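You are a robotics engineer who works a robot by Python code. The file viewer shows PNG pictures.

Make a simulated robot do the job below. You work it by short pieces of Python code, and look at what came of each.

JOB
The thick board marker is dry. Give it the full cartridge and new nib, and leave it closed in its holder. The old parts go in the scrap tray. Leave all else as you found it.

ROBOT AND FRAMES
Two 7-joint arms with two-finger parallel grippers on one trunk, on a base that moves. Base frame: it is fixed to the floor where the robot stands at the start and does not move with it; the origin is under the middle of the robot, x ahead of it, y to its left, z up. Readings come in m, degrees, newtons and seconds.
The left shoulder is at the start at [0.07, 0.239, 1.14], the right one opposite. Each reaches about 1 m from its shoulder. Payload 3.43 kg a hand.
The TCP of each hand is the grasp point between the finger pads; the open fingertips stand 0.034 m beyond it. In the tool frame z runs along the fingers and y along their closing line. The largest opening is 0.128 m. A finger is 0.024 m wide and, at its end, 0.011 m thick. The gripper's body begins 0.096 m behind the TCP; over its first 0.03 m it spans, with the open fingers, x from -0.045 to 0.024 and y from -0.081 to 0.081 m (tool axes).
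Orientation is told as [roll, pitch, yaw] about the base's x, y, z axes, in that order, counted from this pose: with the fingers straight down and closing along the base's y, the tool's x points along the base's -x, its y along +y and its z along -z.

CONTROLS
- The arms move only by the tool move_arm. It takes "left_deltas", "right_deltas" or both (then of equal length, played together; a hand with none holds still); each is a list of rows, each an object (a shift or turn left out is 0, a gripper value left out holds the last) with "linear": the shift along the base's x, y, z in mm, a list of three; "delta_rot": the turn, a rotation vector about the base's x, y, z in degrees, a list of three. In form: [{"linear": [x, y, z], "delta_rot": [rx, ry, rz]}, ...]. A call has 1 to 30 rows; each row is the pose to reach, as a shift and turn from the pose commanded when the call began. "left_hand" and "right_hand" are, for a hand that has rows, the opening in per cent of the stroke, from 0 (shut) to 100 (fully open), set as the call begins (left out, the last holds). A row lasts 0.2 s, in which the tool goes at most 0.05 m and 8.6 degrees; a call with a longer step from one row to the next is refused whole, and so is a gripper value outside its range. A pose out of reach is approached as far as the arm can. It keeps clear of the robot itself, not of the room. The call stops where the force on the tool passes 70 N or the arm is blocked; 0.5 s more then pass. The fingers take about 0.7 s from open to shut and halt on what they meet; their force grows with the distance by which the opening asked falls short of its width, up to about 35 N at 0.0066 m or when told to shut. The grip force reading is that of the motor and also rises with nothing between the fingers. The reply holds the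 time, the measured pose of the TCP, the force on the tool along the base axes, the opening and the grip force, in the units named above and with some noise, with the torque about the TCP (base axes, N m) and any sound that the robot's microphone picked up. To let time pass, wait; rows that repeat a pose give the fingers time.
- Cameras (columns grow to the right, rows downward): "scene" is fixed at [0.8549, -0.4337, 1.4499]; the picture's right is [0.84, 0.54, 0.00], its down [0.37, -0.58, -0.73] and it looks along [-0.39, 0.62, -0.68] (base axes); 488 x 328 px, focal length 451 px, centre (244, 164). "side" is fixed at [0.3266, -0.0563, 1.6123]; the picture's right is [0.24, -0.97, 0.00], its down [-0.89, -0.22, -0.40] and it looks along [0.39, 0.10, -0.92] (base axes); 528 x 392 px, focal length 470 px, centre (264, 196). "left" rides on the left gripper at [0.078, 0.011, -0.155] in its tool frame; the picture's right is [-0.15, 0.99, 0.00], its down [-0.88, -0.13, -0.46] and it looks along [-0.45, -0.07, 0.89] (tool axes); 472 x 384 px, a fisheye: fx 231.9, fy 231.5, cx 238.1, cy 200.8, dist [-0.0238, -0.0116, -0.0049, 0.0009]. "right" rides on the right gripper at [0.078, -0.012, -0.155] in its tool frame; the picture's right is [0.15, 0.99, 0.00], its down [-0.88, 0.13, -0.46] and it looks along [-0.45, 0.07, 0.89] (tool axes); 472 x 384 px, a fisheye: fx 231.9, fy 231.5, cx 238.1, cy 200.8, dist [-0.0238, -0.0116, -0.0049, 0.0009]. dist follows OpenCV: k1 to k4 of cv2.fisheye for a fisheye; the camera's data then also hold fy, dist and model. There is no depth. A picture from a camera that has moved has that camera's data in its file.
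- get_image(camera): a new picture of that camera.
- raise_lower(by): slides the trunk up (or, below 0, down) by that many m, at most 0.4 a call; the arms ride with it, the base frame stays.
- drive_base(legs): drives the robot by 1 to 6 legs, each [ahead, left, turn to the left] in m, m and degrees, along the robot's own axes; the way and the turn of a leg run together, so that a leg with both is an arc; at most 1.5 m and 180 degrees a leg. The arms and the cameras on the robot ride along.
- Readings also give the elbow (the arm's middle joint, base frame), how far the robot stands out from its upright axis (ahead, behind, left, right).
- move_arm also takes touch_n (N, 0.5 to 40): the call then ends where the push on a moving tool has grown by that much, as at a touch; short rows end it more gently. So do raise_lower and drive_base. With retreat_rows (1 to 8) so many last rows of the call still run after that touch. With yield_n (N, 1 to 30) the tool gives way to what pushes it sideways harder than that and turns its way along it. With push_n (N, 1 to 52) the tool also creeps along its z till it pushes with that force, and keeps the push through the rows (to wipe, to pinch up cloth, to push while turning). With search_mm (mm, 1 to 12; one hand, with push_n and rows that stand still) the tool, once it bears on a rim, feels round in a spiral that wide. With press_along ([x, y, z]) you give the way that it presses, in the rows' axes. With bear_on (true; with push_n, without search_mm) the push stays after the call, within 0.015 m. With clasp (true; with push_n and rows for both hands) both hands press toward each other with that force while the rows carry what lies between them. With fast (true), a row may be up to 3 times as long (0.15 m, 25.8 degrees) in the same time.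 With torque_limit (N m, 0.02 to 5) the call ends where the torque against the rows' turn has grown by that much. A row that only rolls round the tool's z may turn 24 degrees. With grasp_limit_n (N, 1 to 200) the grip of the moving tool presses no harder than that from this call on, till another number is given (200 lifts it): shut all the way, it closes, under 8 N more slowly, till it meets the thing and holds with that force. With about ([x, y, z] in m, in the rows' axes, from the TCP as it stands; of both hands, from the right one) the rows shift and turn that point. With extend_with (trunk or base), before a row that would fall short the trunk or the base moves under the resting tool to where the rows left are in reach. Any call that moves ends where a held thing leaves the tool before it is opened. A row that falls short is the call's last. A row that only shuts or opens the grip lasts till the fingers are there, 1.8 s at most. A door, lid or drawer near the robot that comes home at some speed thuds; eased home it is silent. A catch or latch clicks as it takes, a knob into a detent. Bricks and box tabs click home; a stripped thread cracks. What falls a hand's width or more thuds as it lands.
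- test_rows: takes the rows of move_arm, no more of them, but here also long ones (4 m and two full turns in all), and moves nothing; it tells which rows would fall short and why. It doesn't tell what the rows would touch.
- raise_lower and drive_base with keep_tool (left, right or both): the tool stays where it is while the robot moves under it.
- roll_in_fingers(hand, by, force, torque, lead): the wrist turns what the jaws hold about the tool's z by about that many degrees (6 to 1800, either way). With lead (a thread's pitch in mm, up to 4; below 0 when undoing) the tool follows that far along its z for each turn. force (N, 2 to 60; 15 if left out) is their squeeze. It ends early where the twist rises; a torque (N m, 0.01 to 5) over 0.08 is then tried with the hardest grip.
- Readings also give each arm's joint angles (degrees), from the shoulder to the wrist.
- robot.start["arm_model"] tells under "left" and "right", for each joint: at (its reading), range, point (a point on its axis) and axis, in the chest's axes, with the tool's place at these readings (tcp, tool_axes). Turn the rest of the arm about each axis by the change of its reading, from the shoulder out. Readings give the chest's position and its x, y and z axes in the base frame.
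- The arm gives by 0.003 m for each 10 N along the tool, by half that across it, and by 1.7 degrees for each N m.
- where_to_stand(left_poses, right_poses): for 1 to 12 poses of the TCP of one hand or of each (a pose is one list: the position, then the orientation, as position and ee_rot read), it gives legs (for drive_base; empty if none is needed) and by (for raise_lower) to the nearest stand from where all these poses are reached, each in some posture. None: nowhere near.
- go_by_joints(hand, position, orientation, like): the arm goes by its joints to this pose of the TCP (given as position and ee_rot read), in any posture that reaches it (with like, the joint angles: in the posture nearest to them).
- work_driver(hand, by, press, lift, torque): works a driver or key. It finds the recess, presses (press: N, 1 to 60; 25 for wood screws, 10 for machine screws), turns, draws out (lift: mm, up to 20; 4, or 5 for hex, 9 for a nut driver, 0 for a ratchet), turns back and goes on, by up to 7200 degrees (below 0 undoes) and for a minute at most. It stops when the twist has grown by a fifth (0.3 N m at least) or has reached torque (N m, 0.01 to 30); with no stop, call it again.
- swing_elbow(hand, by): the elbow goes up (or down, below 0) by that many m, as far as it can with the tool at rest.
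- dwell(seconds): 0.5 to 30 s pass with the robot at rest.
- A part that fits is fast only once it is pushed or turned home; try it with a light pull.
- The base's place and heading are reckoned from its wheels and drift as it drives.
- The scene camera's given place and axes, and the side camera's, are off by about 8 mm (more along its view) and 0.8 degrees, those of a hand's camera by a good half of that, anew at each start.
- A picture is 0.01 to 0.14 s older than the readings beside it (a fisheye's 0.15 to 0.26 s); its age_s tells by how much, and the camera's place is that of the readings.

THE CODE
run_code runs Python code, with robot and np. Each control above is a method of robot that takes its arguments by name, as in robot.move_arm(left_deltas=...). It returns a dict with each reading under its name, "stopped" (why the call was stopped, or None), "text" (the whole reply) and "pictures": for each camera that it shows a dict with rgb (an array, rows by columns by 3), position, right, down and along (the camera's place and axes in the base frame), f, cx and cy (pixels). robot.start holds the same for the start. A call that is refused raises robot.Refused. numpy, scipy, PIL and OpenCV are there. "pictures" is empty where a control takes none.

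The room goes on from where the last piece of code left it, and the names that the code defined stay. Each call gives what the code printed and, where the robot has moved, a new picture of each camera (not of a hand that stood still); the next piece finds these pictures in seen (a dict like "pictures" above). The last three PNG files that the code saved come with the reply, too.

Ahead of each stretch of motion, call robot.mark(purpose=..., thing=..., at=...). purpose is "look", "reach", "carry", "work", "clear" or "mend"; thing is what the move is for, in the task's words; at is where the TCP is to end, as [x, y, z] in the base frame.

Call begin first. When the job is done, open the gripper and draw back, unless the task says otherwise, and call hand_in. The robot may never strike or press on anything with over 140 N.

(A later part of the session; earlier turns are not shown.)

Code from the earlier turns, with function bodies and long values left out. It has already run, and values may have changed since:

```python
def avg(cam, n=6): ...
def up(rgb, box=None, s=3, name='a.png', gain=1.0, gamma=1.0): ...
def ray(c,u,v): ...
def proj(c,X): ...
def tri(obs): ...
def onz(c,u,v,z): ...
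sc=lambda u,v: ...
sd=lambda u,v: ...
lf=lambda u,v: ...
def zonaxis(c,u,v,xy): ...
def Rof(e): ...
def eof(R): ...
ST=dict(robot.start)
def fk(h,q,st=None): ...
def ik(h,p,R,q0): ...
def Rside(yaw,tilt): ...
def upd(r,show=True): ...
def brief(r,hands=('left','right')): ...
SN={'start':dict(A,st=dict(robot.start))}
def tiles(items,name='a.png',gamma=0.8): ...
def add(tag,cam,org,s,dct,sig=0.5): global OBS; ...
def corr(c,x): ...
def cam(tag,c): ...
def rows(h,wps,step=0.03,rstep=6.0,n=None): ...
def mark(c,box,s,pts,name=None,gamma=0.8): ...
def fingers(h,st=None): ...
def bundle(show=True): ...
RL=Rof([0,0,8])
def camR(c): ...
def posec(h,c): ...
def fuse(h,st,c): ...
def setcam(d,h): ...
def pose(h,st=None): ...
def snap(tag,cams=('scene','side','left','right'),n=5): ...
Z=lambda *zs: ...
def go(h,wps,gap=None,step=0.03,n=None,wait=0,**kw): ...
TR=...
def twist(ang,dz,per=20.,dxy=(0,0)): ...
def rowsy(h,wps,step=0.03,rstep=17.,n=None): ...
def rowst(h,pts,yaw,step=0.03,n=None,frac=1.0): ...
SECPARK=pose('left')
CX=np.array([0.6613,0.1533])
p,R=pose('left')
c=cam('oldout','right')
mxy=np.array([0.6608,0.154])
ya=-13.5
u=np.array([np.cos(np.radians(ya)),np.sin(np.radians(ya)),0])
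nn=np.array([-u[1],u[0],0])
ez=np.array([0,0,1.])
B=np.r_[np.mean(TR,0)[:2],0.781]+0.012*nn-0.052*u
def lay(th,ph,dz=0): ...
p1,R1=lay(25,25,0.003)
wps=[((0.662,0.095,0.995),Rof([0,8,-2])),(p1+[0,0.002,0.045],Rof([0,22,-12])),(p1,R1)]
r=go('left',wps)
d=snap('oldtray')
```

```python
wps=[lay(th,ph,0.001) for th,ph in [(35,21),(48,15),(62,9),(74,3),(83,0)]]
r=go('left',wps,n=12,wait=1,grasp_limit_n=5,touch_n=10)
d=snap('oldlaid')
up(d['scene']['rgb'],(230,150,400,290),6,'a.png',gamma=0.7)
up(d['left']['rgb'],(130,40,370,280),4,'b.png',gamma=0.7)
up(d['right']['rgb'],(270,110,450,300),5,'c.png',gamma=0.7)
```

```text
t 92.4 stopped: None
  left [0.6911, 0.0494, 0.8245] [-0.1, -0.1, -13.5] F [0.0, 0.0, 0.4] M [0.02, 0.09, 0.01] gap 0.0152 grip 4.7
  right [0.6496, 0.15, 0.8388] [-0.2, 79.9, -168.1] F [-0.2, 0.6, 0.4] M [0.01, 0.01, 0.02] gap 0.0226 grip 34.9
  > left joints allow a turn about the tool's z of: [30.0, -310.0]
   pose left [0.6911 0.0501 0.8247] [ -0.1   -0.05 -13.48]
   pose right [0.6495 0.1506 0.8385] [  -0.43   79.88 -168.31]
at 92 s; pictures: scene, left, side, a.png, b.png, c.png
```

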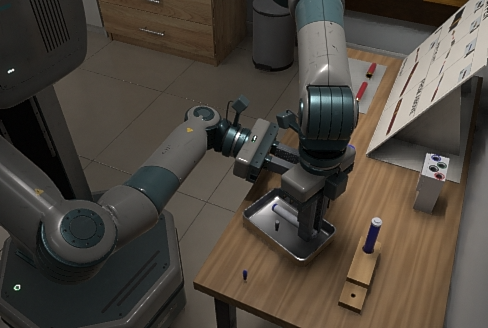

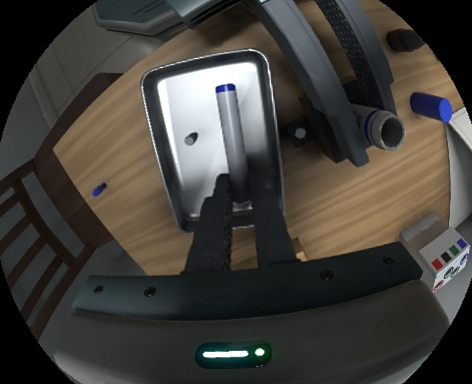

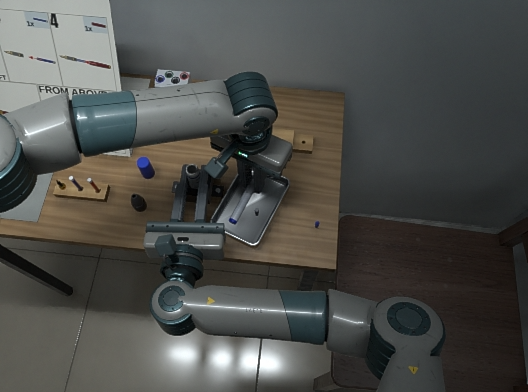

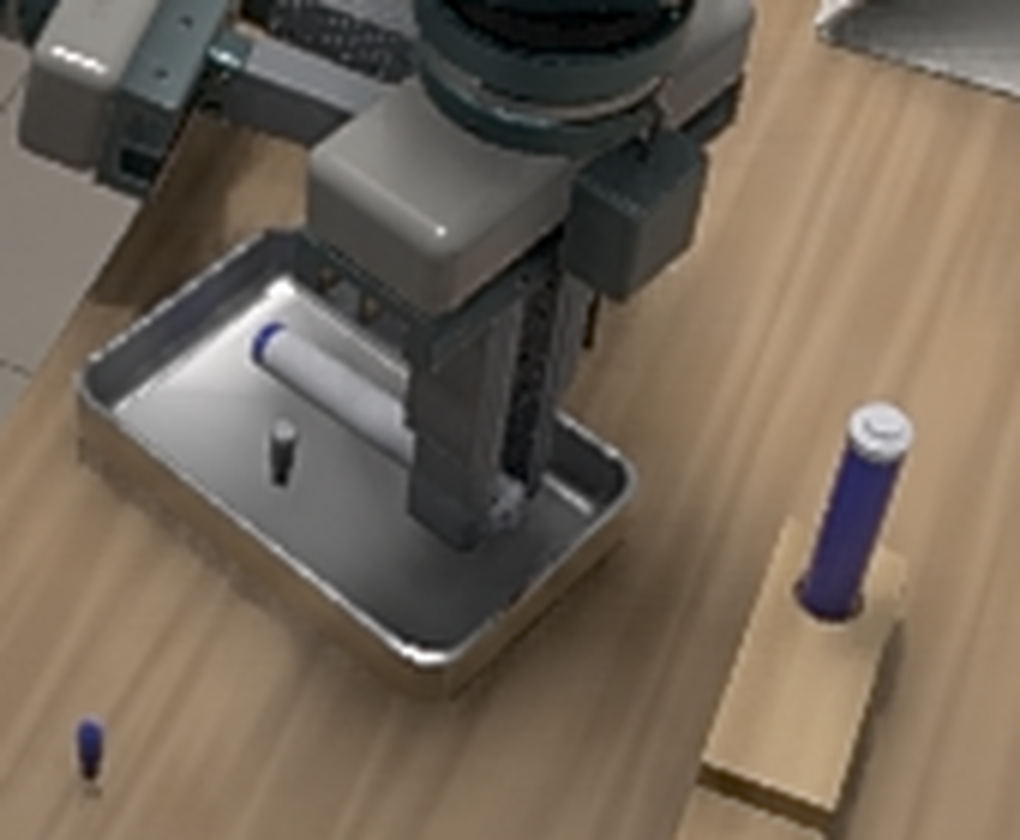

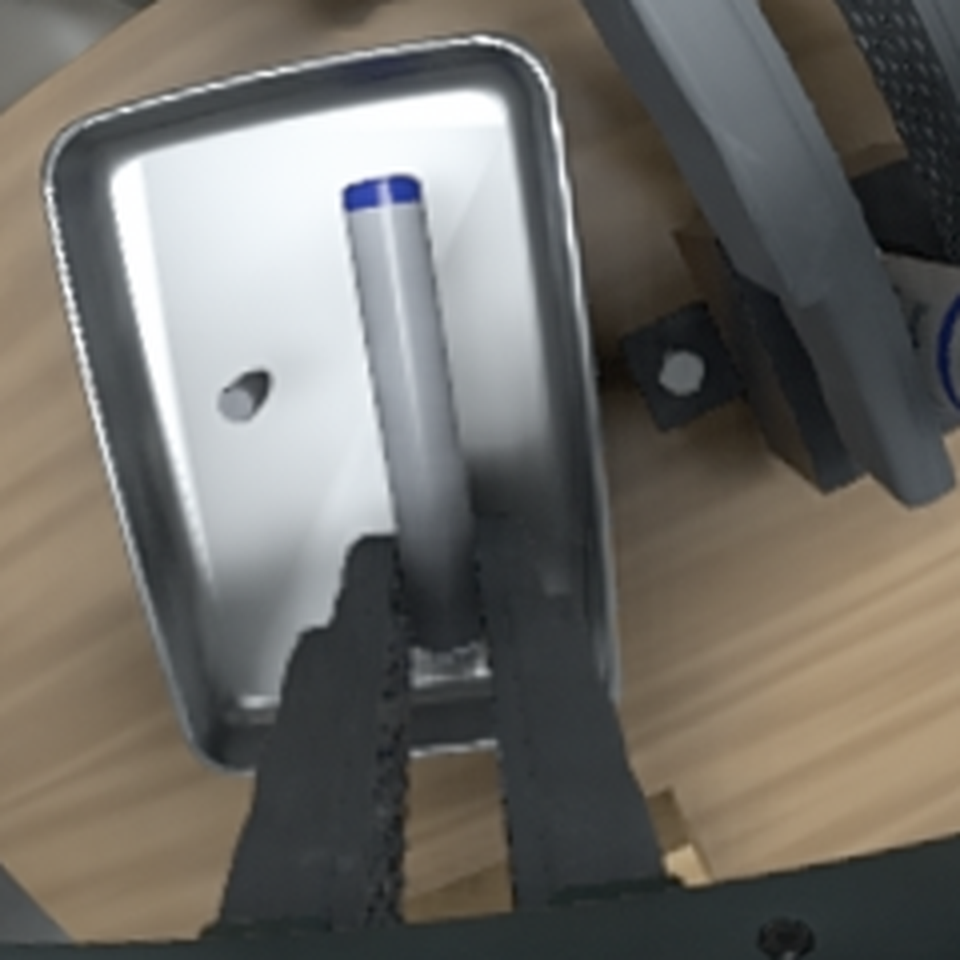

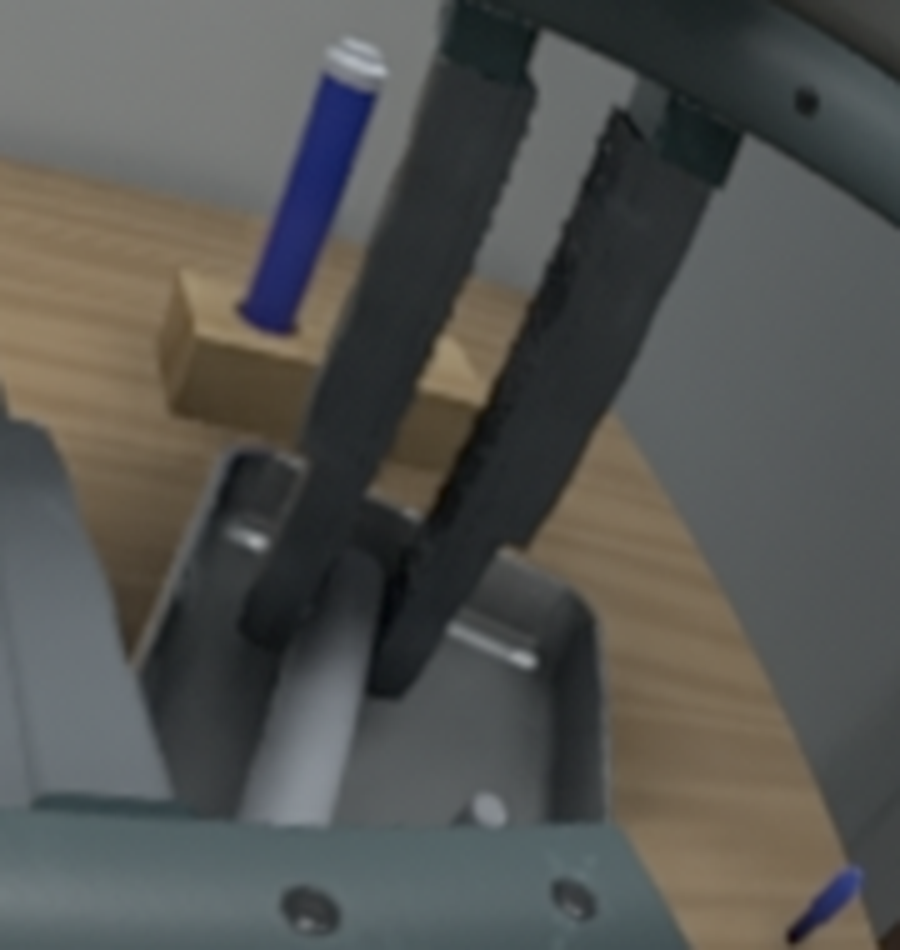

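```python
add('oldlaid','left',(130,40),4,{'screwR':(681,373)})
up(d['left']['rgb'],(350,100,420,170),8,'c.png',gamma=0.8)
robot.mark(purpose='clear',thing='old cartridge',at=[0.693,0.05,0.87])
r=go('left',[((0.693,0.0505,0.87),None)],gap=0.026,wait=2,n=2,grasp_limit_n=20)
FX=np.array([0.7945,0.0635])
robot.mark(purpose='reach',thing='full cartridge',at=[*FX,0.90])
r=go('left',[((0.73,0.055,0.935),Rof([0,0,-3])),((*FX,0.938),RL),((*FX,0.915),RL)],gap=0.034)
d=snap('newover')
mark(cam('newover','right'),(290,70,390,200),7,fingers('left'),'a.png',gamma=0.7)
p,R=pose('left')
mark(cam('newover','left'),(180,120,300,240),7,[p+R[:,2]*(p[2]-z) for z in (.884,.88,.805)],'b.png',gamma=0.6)
print(ST['left_joint angles'],ST['chest position'])
```

```text
t 94.1 stopped: None
  left [0.694, 0.0512, 0.8694] [-0.2, -0.1, -13.5] F [-0.1, 0.4, 0.6] M [0.02, -0.02, 0.02] gap 0.0262 grip 0.0
  right [0.6496, 0.15, 0.8388] [-0.2, 79.8, -168.1] F [-0.5, -0.2, 0.2] M [-0.01, 0.0, -0.04] gap 0.0226 grip 34.8
  > left joints allow a turn about the tool's z of: [30.0, -310.0]
t 97.1 stopped: None
  left [0.7925, 0.0645, 0.9164] [0.1, 0.1, 8.0] F [0.0, -0.1, -0.4] M [0.0, 0.02, 0.0] gap 0.0343 grip 0.1
  right [0.6496, 0.15, 0.8388] [-0.3, 79.9, -168.2] F [0.4, 1.8, 0.6] M [0.08, 0.0, 0.0] gap 0.0226 grip 35.3
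  > left joints allow a turn about the tool's z of: [30.0, -310.0]
   pose left [0.7926 0.0639 0.9165] [0.12 0.1  7.99]
   pose right [0.6495 0.1506 0.8385] [  -0.53   79.88 -168.41]
[94.8, 4.4, -98.7, 41.7, -80.9, 88.0, -135.2] [0.0055, 0.0008, 1.1316]
at 97 s; pictures: scene, left, side, c.png, a.png, b.png
```

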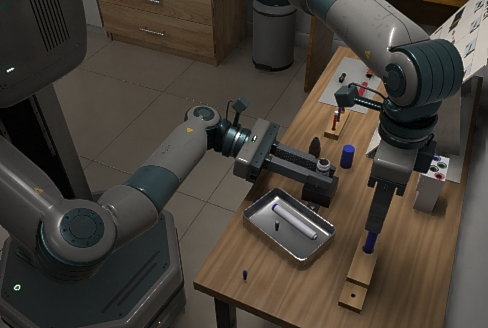

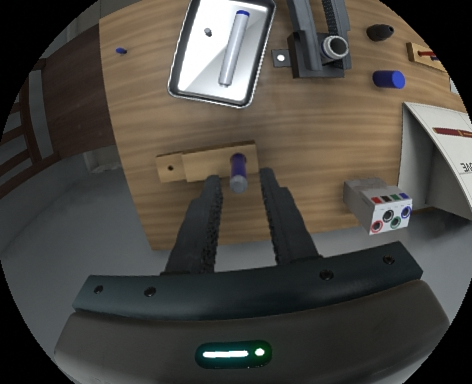

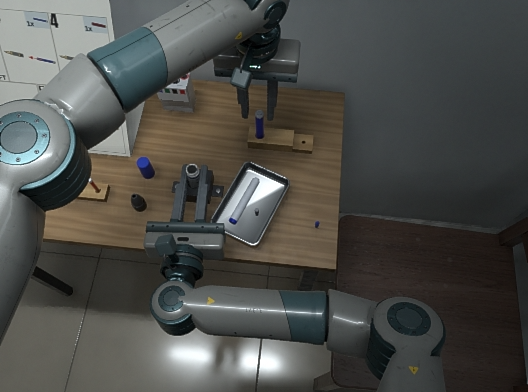

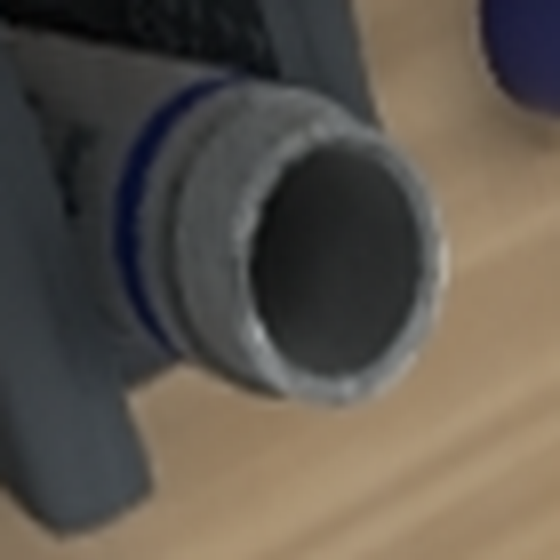

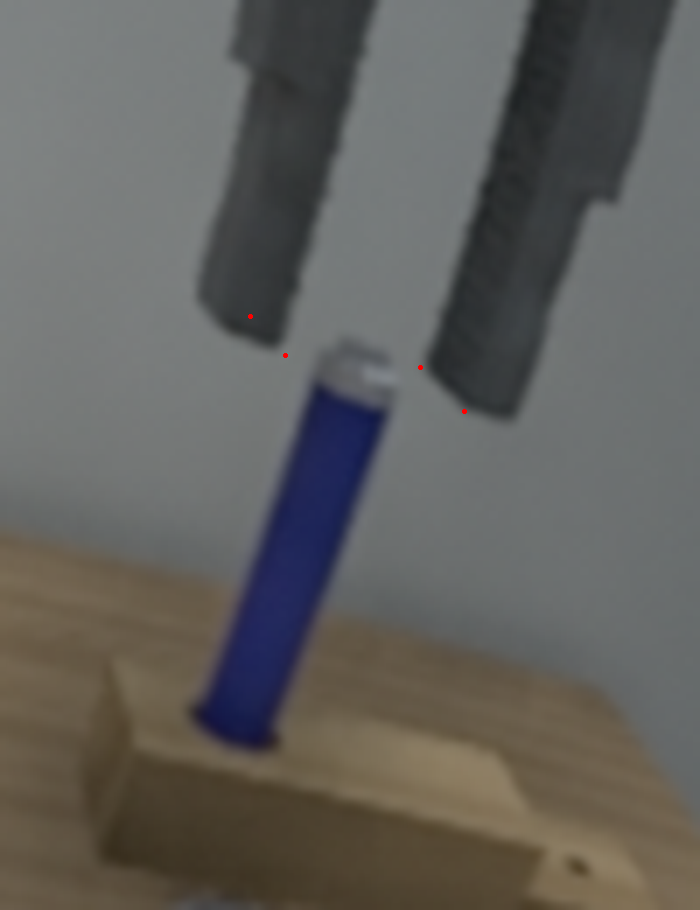

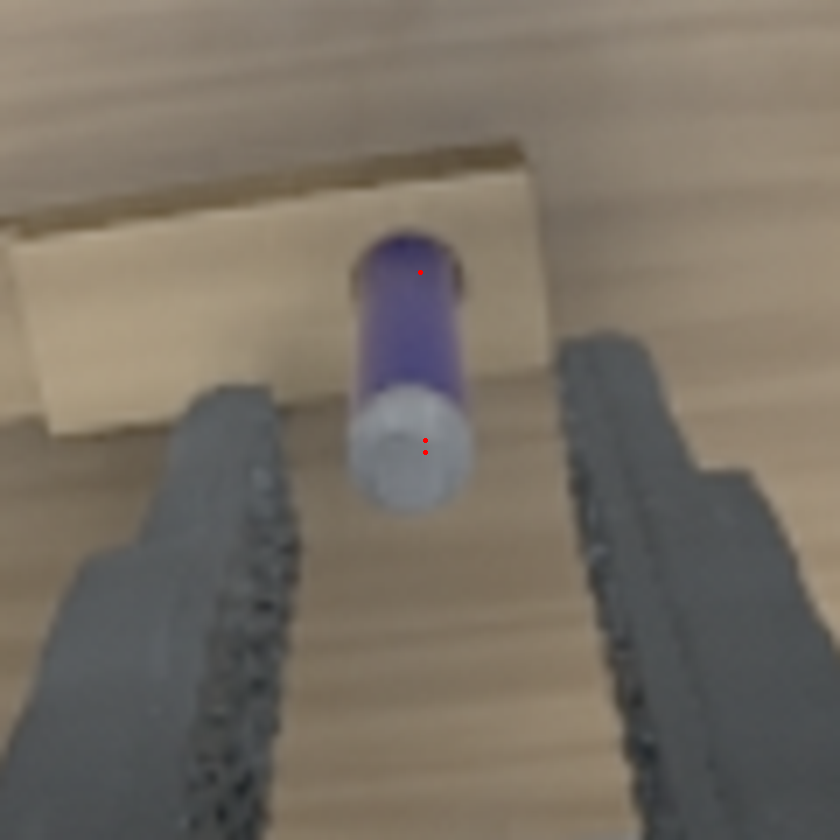

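```python
print(onz(cam('newover','left'),180+411/7,120+452/7,0.880))
print('mouth',tri([(cam('oldlaid','left'),350+337/8,100+258/8),(cam('oldtray','left'),130+1091/5,80+451/5),(cam('oldout','right'),190+271/5,766/5)]))
r=brief(robot.move_arm(left_deltas=[dict(linear=[0.9,-1.1,-9]),dict(linear=[1.1,-1.4,-17])],left_hand=20),('left',))
r=brief(robot.move_arm(left_deltas=Z(0),left_hand=0,grasp_limit_n=20),('left',))
d=snap('newheld'); p,R=pose('left')
robot.mark(purpose='carry',thing='full cartridge',at=[0.6608,0.1535,0.906])
if 0.012<r['left_finger_gap']<0.017:
    r=go('left',[(p+[0,0,0.035],None),(p+[-0.02,0.012,0.085],None),((0.70,0.127,1.005),None),((0.6608,0.1537,0.995),RL)])
d=snap('newabove')
tiles([(SN['oldout']['right'],(190,0,330,200),5),(d['right'],(190,0,330,200),5)],'a.png',0.7)
tiles([(SN['oldout']['left'],(200,120,280,220),8),(d['left'],(200,120,280,220),8)],'b.png',0.6)
tiles([(SN['oldout']['scene'],(305,105,355,185),10),(d['scene'],(305,105,355,185),10)],'c.png',0.6)
```

```text
[0.7941 0.0621 0.88  ]
mouth (array([0.6615, 0.1527, 0.8687]), [0.0006, 0.0004, 0.0007])
t 98.1 stopped: None
  left [0.7944, 0.0626, 0.8987] [0.1, 0.2, 8.0] F [-0.5, -0.1, 0.6] M [-0.03, 0.0, 0.03] gap 0.0253 grip 0.0
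  > left joints allow a turn about the tool's z of: [30.0, -310.0]
t 99.1 stopped: None
  left [0.7946, 0.0629, 0.8985] [0.1, 0.3, 8.0] F [0.5, 0.3, -0.2] M [-0.01, -0.03, 0.01] gap 0.015 grip 20.5
  > left_mean force: [-0.11, -0.13, 0.19]
  > right_mean force: [0.13, 0.49, 0.47]
  > left joints allow a turn about the tool's z of: [30.0, -310.0]
   pose left [0.7949 0.063  0.8983] [0.15 0.27 8.  ]
   pose right [0.6495 0.1506 0.8385] [  -0.62   79.88 -168.49]
t 102.6 stopped: None
  left [0.6596, 0.151, 0.994] [-0.1, -0.1, 8.1] F [-0.8, -0.1, -0.7] M [0.0, -0.01, 0.03] gap 0.015 grip 20.6
  right [0.6496, 0.1503, 0.8388] [0.1, 79.7, -167.9] F [0.4, -0.4, 0.7] M [0.0, -0.03, -0.01] gap 0.0226 grip 35.6
  > left joints allow a turn about the tool's z of: [50.0, -300.0]
   pose left [0.6601 0.1513 0.994 ] [-0.09 -0.08  8.04]
   pose right [0.6495 0.1509 0.8385] [-1.4000e-01  7.9740e+01 -1.6809e+02]
at 103 s; pictures: scene, left, side, a.png, b.png, c.png
```

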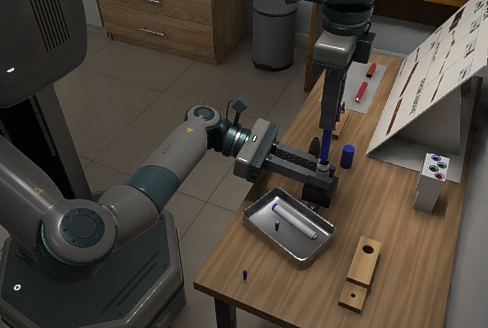

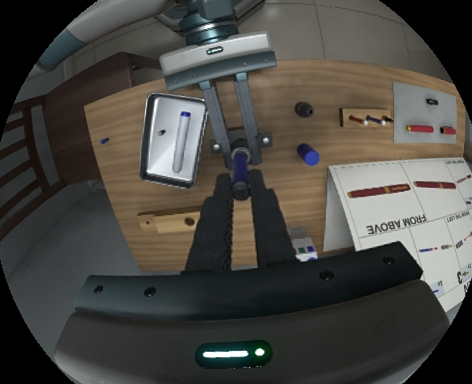

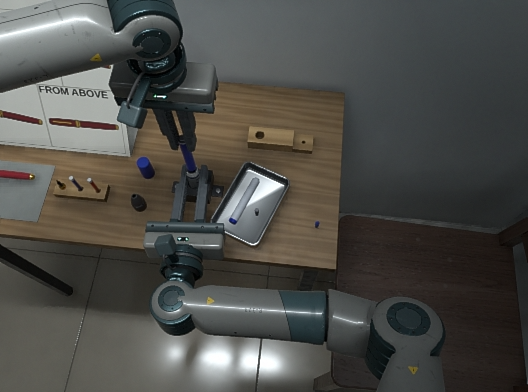

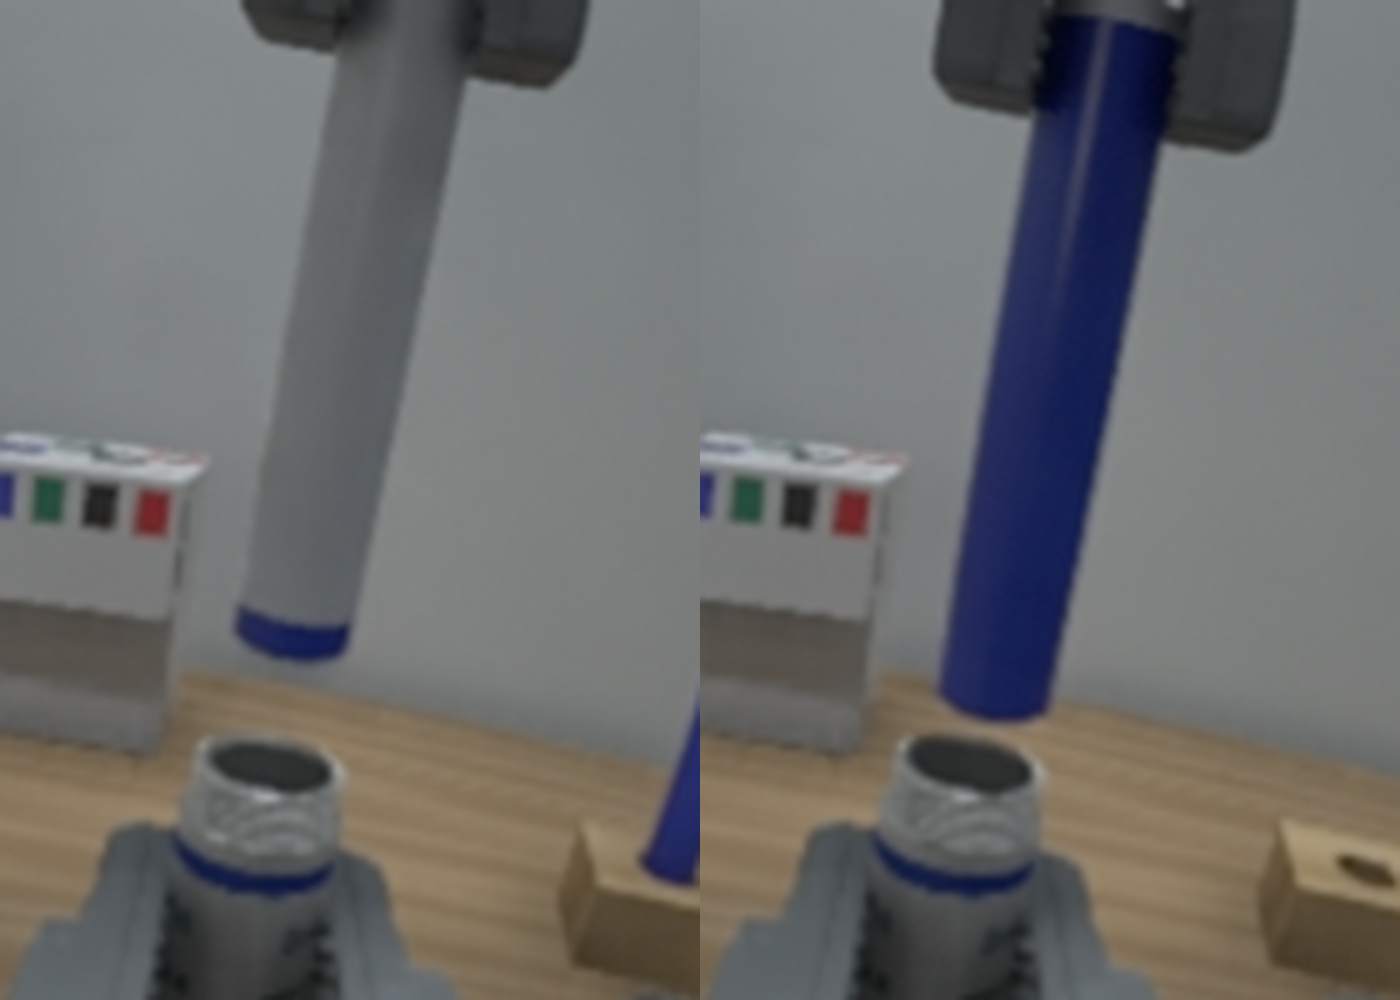

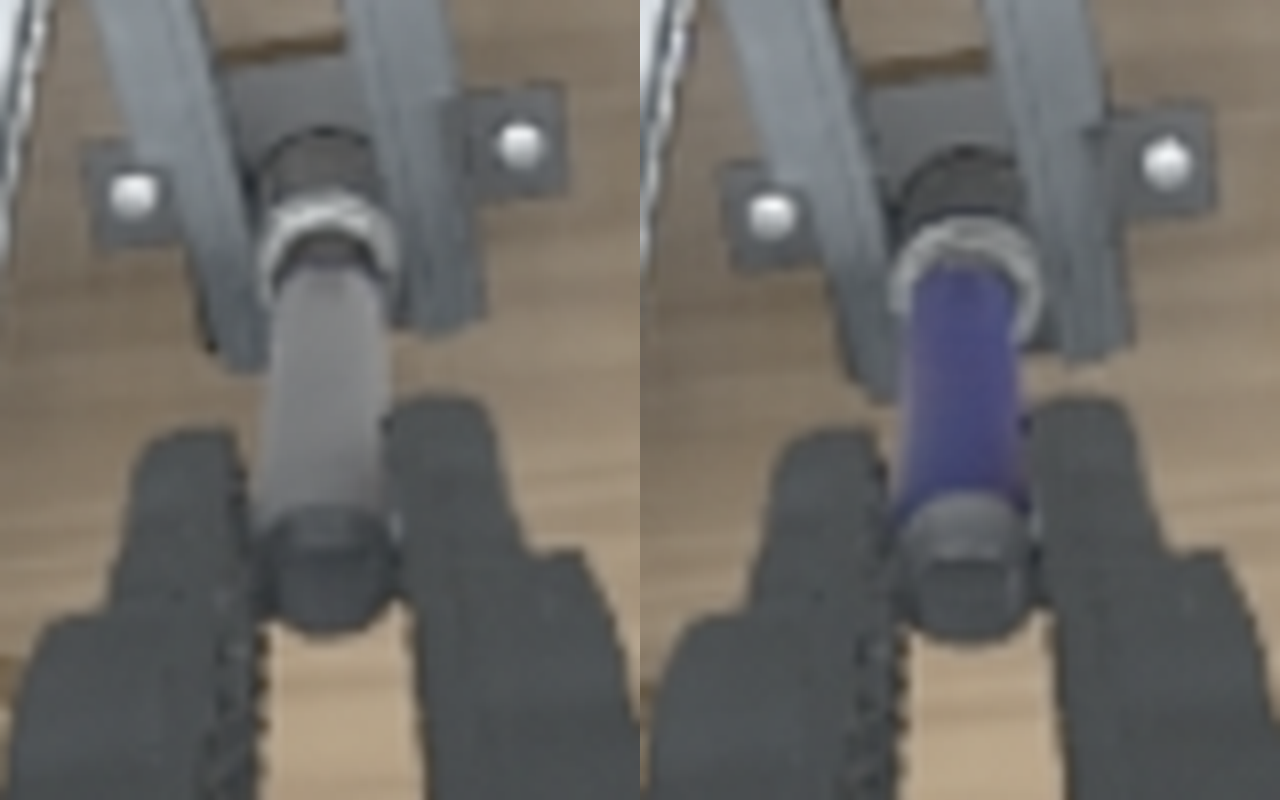

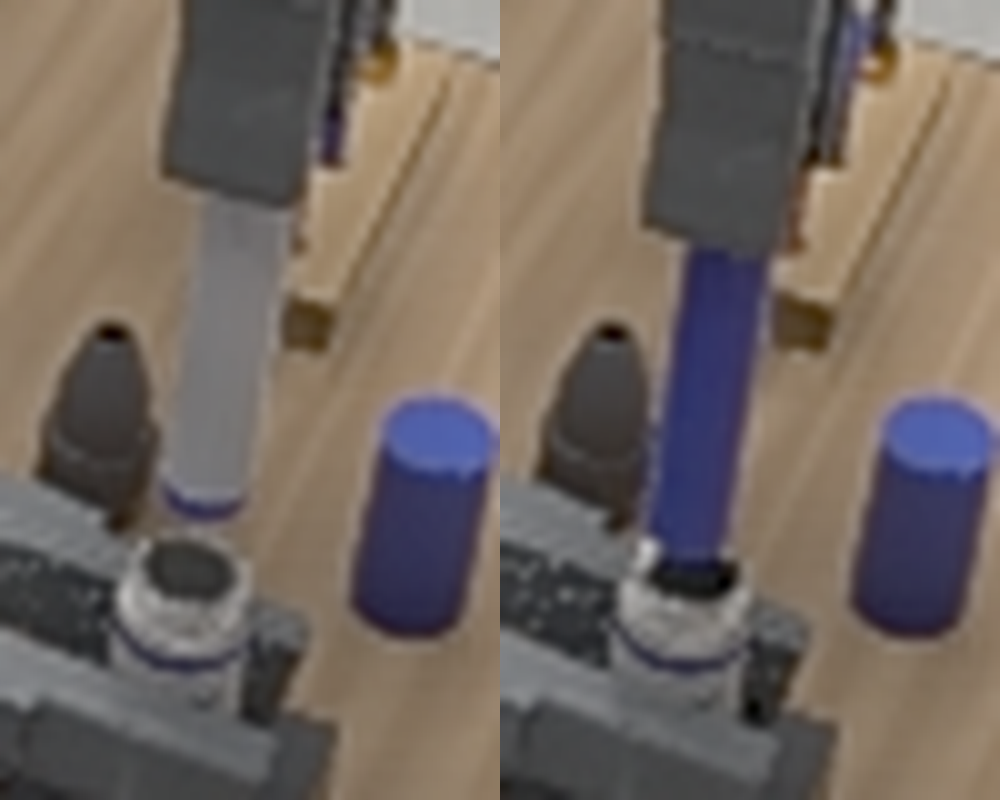

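```python
cr,cs=cam('newabove','right'),cam('newabove','scene')
m=tri([(cr,190+271/5,766/5),(cs,305+191/10,105+570/10)]); b=tri([(cr,190+294/5,697/5),(cs,305+189/10,105+543/10)])
print(m,b, b[0]-m[0])
print(zonaxis(cr,190+271/5,766/5,CX),zonaxis(cr,190+294/5,697/5,CX),zonaxis(cr,190+397/5,130/5,CX))
```

```text
(array([0.6622, 0.1535, 0.8692]), [0.0004, 0.0004]) (array([0.6623, 0.1512, 0.8793]), [0.0008, 0.0008]) [ 1.00e-04 -2.30e-03  1.01e-02]
[0.6613 0.153  0.8693] [0.6615 0.1516 0.8802] [0.6615 0.1518 0.9584]
at 103 s; pictures: none, as the robot has not moved
```

```python
L=lambda *ps:[dict(linear=[float(a) for a in p]) for p in ps]
r=brief(robot.move_arm(left_deltas=L((0,1.6,-3),(0,1.8,-6),(0,1.8,-9),(0,1.8,-12),(0,1.8,-16),(0,1.8,-21),(0,1.8,-26)),touch_n=4))
if not r['stopped']:
    r=brief(robot.move_arm(left_deltas=Z(-12,-25,-38,-50,-55,-58,-60,-61.5,-63),touch_n=4))
d=snap('newin')
tiles([(SN['oldheld']['right'],(190,60,330,200),5),(d['right'],(190,60,330,200),5)],'a.png',0.7)
```

```text
t 104.6 stopped: None
  left [0.6587, 0.1541, 0.9675] [-0.2, -0.3, 7.9] F [1.7, -0.9, 0.1] M [-0.09, -0.1, 0.04] gap 0.015 grip 21.2
  right [0.6494, 0.1505, 0.8388] [0.3, 79.7, -167.6] F [-0.5, 0.0, 1.3] M [-0.03, -0.03, 0.0] gap 0.0226 grip 34.9
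  > left joints allow a turn about the tool's z of: [50.0, -300.0]
t 107.9 stopped: None
  left [0.6612, 0.1531, 0.9069] [-0.1, -0.1, 8.0] F [0.9, 0.2, -0.2] M [-0.02, -0.01, 0.0] gap 0.015 grip 20.2
  right [0.6495, 0.1502, 0.8388] [0.1, 79.7, -167.8] F [-0.1, -0.5, 0.9] M [0.02, 0.01, 0.0] gap 0.0226 grip 34.5
  > left joints allow a turn about the tool's z of: [50.0, -300.0]
   pose left [0.6611 0.1536 0.907 ] [-0.05 -0.12  7.99]
   pose right [0.6494 0.1508 0.8386] [-1.3000e-01  7.9730e+01 -1.6801e+02]
at 108 s; pictures: scene, left, side, a.png
```

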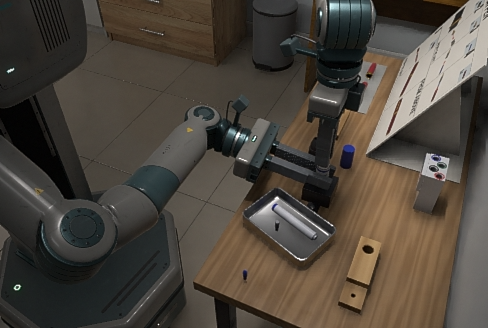

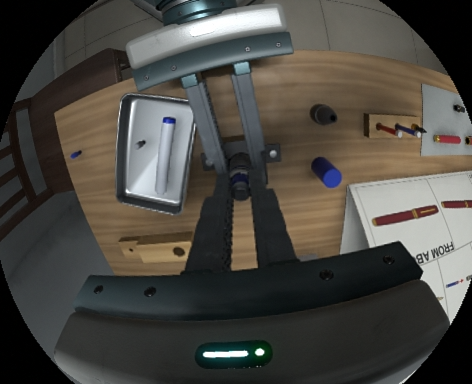

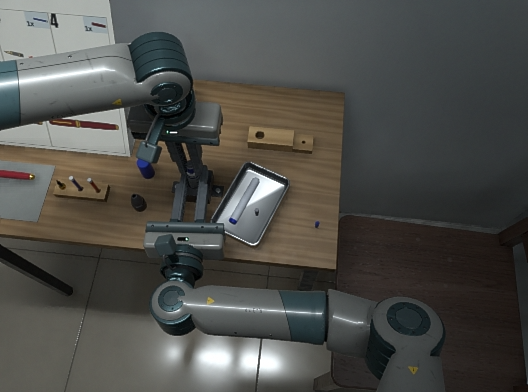

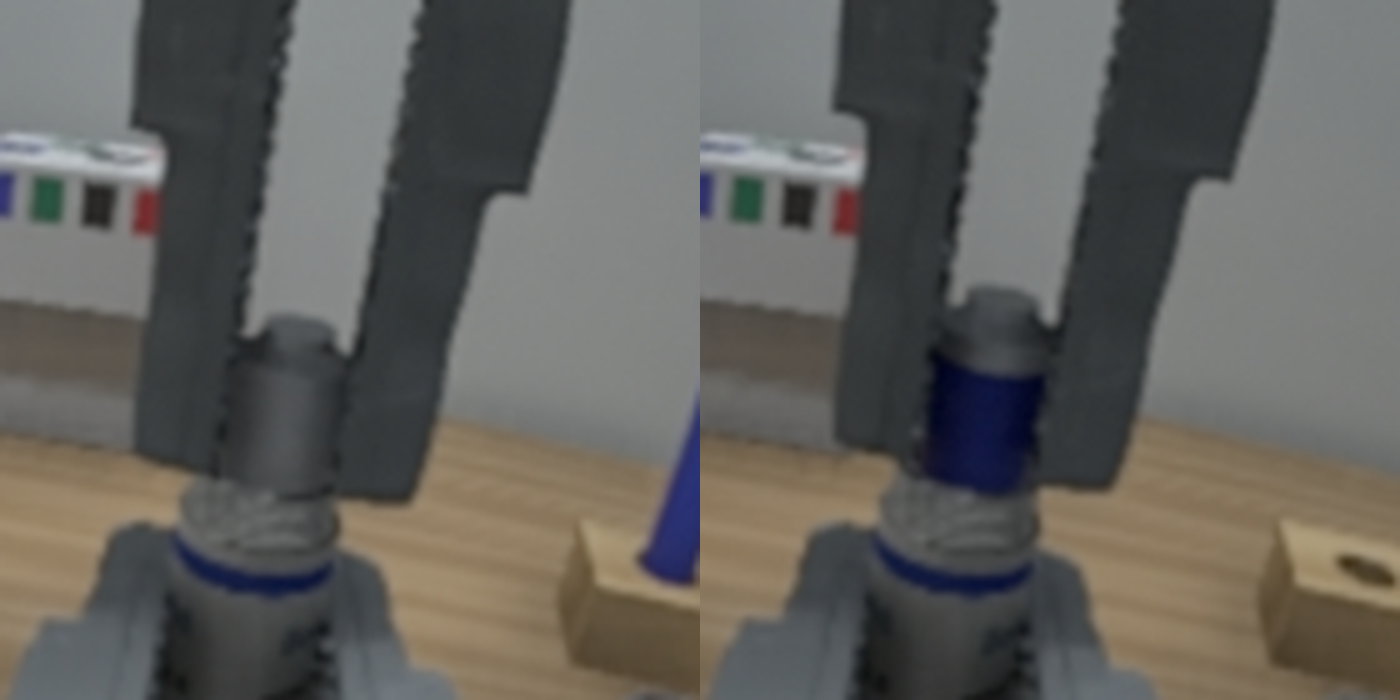

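```python
r=brief(robot.move_arm(left_deltas=Z(-1.5,-3,-4,-5,-6,-7),touch_n=3))
d=snap('newin2')
tiles([(SN['oldheld']['right'],(190,60,330,200),5),(d['right'],(190,60,330,200),5)],'a.png',0.7)
```

```text
t 109.4 stopped: stopped in row 5 (left hand): the force on the tool changed by as much as was asked; the commanded pose now lies on the row's line, as far along as the tool got
  left [0.6617, 0.1525, 0.9021] [-0.1, -0.1, 8.0] F [-0.4, 0.6, 0.9] M [-0.02, 0.06, 0.01] gap 0.015 grip 19.9
  right [0.6497, 0.1503, 0.8388] [0.0, 79.6, -167.9] F [-0.3, 0.2, 0.8] M [-0.05, 0.05, 0.0] gap 0.0226 grip 35.2
  > left joints allow a turn about the tool's z of: [50.0, -300.0]
   pose left [0.6623 0.153  0.9027] [-0.05 -0.1   8.  ]
   pose right [0.6496 0.1509 0.8386] [  -0.2    79.64 -168.08]
at 109 s; pictures: scene, left, side, a.png
```

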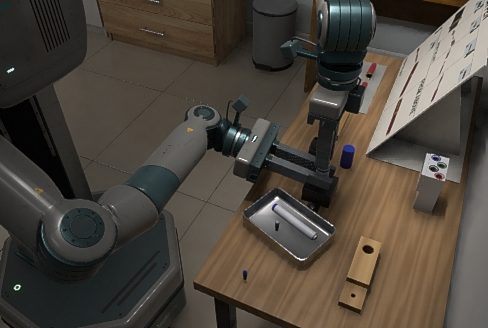

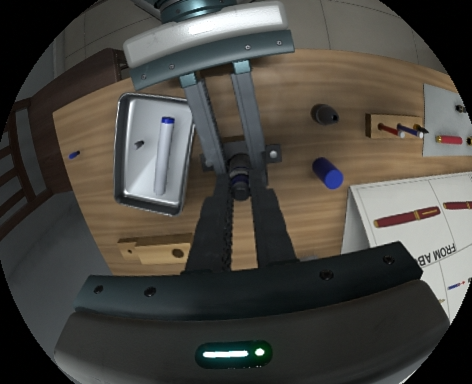

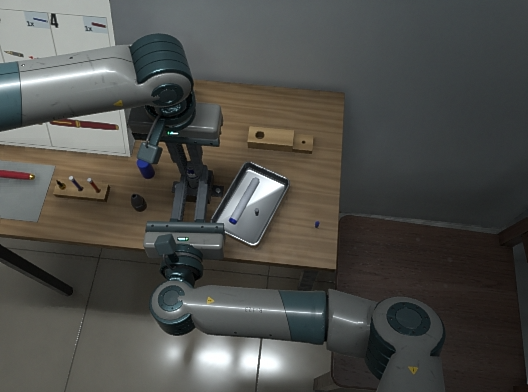

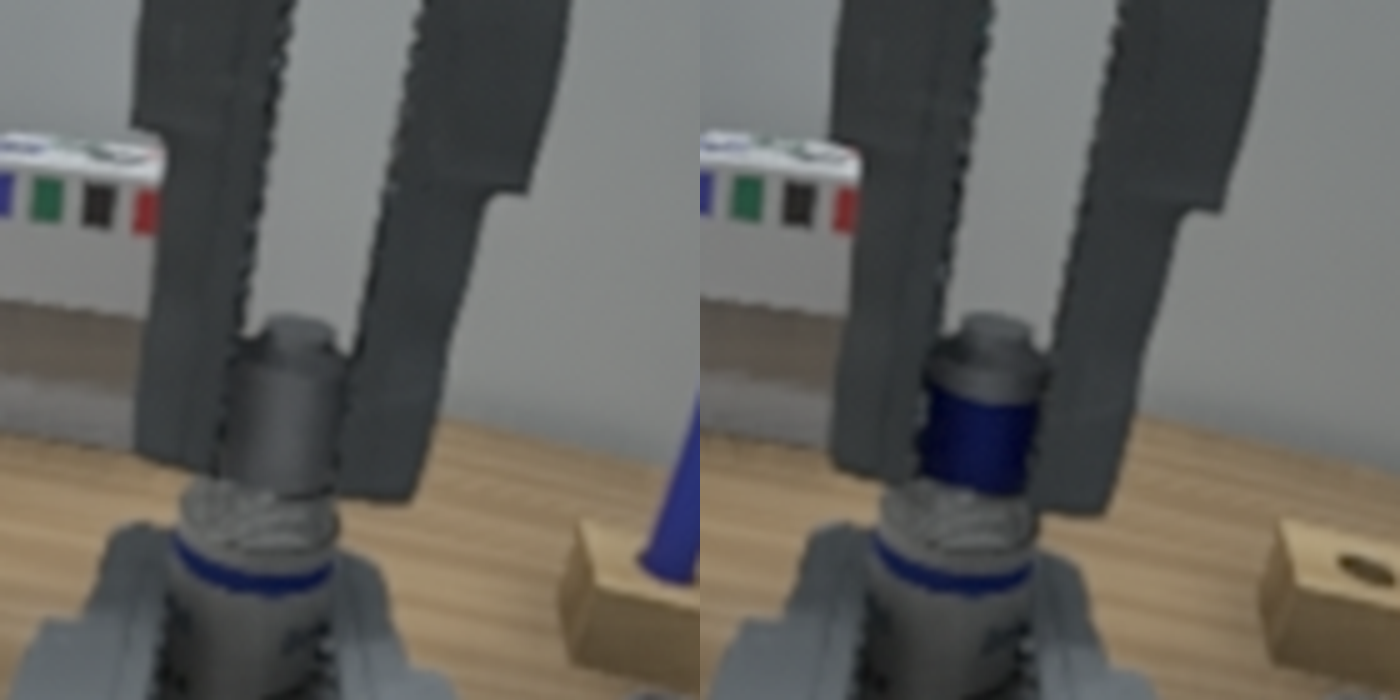

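```python
p,R=pose('left')
robot.mark(purpose='clear',thing='full cartridge',at=(p+[0,0,0.032]).round(3).tolist())
r=go('left',[(p+[0,0,0.032],None)],gap=0.038,wait=2,n=2,grasp_limit_n=200)
SP=SECPARK[0]
print(tri([(cam('newin2','scene'),305+112/10,105+331/10),(cam('newin2','left'),331.5,118.5)]))
robot.mark(purpose='reach',thing='marker front section',at=SP.round(3).tolist())
r=go('left',[((0.632,0.205,0.935),Rof([0,0,50])),((SP[0],SP[1],0.885),Rof([0,0,88])),((SP[0],SP[1],0.835),Rof([0,0,98]))],n=15)
d=snap('secover2')
p,R=pose('left')
mark(cam('secover2','left'),(180,130,300,250),7,[p+R[:,2]*(p[2]-z) for z in (.8265,.801)],'b.png',gamma=0.6)
up(d['left']['rgb'],(70,30,190,120),7,'c.png',gamma=0.8)
```

```text
t 111.0 stopped: None
  left [0.6591, 0.1544, 0.9342] [-0.1, 0.0, 8.0] F [0.3, 0.0, 0.4] M [0.02, -0.05, -0.02] gap 0.0376 grip 0.1
  right [0.6495, 0.1503, 0.8388] [-0.1, 79.7, -167.9] F [0.3, -0.1, 1.5] M [0.01, 0.02, 0.03] gap 0.0226 grip 35.3
  > left joints allow a turn about the tool's z of: [50.0, -290.0]
(array([0.6054, 0.2452, 0.8333]), [0.0007, 0.0007])
t 114.6 stopped: None
  left [0.6036, 0.2485, 0.8384] [0.3, -0.2, 97.9] F [0.2, 0.2, -0.1] M [0.0, 0.03, 0.02] gap 0.0376 grip 0.1
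  right [0.6496, 0.1504, 0.8388] [-0.1, 79.7, -167.9] F [-0.2, 0.9, 0.1] M [0.01, 0.02, -0.04] gap 0.0226 grip 34.9
  > left joints allow a turn about the tool's z of: [140.0, -190.0]
   pose left [0.6026 0.2486 0.8382] [ 0.33 -0.16 97.91]
   pose right [0.6495 0.151  0.8386] [  -0.32   79.74 -168.13]
at 115 s; pictures: scene, left, side, b.png, c.png
```

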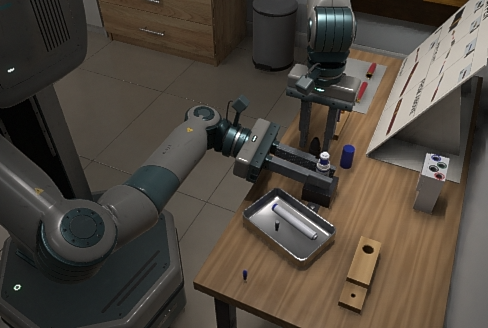

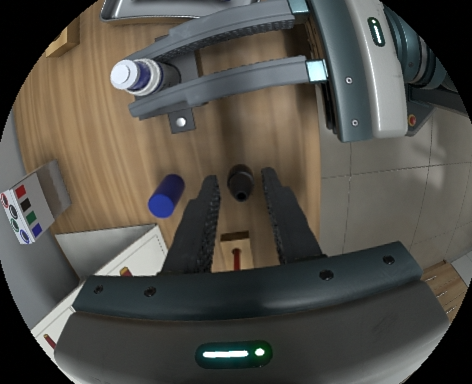

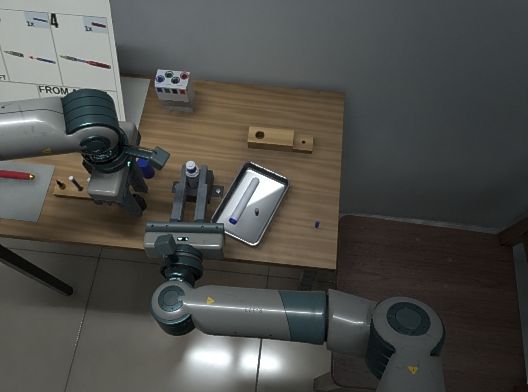

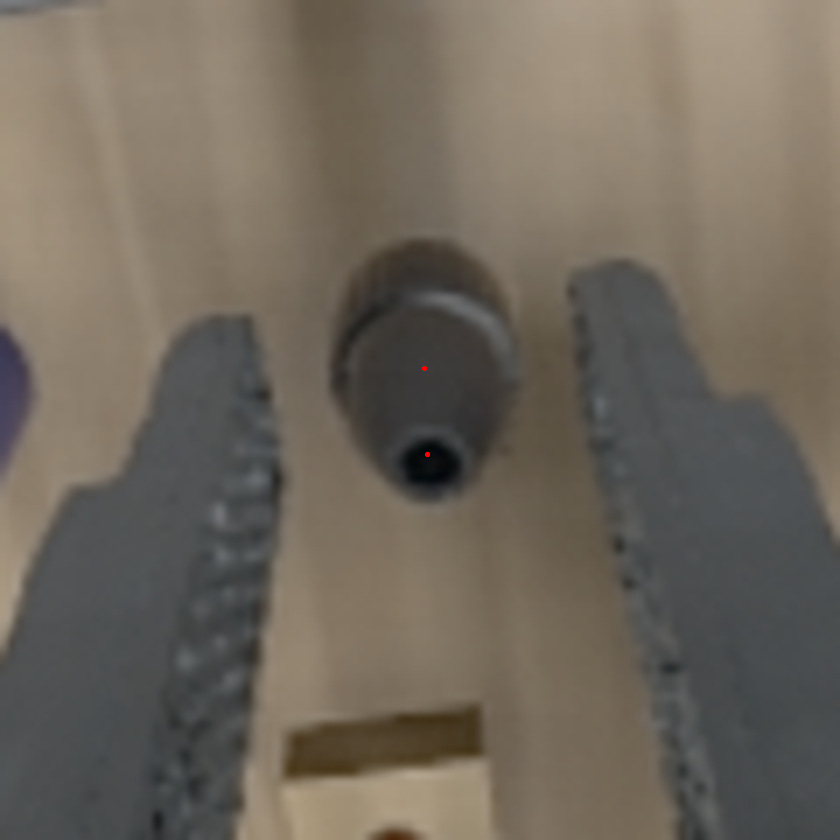

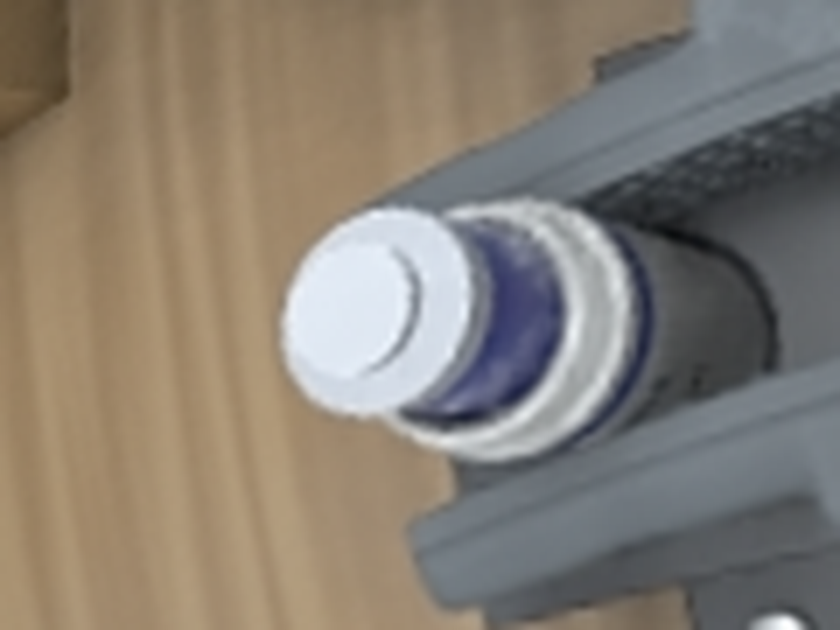

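```python
r=brief(robot.move_arm(left_deltas=L((-0.1,0.4,-11),(-0.2,0.6,-20))),('left',))
r=brief(robot.move_arm(left_deltas=Z(0),left_hand=0),('left',))
d=snap('secheld2'); p,R=pose('left')
MX=np.array([0.6612,0.1540])
robot.mark(purpose='carry',thing='marker front section',at=[*MX,0.903])
r=go('left',[(p+[0.002,-0.003,0.06],Rof([0,0,118])),((0.635,0.20,0.945),Rof([0,0,158])),((*MX,0.940),Rof([0,0,188]))],n=15)
d=snap('secabove')
tiles([(SN['secup']['right'],(190,30,320,210),5),(d['right'],(190,30,320,210),5)],'a.png',0.7)
tiles([(SN['secup']['left'],(190,120,290,230),7),(d['left'],(190,120,290,230),7)],'b.png',0.6)
```

```text
t 115.5 stopped: None
  left [0.605, 0.2497, 0.8166] [0.3, -0.3, 97.9] F [0.9, 0.7, -0.3] M [0.0, -0.04, 0.03] gap 0.0376 grip 0.0
  > left joints allow a turn about the tool's z of: [140.0, -190.0]
t 116.0 stopped: None
  left [0.6035, 0.249, 0.8175] [0.3, -0.2, 97.9] F [-1.3, -0.2, 0.1] M [0.02, 0.0, -0.05] gap 0.0248 grip 35.2
  > left_mean force: [-0.23, -0.14, 0.18]
  > right_mean force: [-0.18, -0.06, 0.88]
  > left joints allow a turn about the tool's z of: [140.0, -190.0]
   pose left [0.603  0.2491 0.8174] [ 0.31 -0.2  97.86]
   pose right [0.6494 0.151  0.8386] [  -0.22   79.74 -168.03]
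t 119.6 stopped: None
  left [0.6618, 0.1551, 0.9377] [-0.1, 0.0, -171.8] F [0.0, -0.3, -1.1] M [-0.01, 0.03, -0.03] gap 0.0248 grip 35.3
  right [0.6496, 0.1504, 0.8388] [0.0, 79.7, -167.8] F [0.2, -0.5, 1.0] M [0.03, 0.05, 0.0] gap 0.0226 grip 35.3
  > left joints allow a turn about the tool's z of: [230.0, -110.0]
   pose left [0.661  0.1538 0.9376] [-6.0000e-02 -1.0000e-02 -1.7176e+02]
   pose right [0.6495 0.151  0.8385] [  -0.24   79.74 -168.06]
at 120 s; pictures: scene, left, side, a.png, b.png
```

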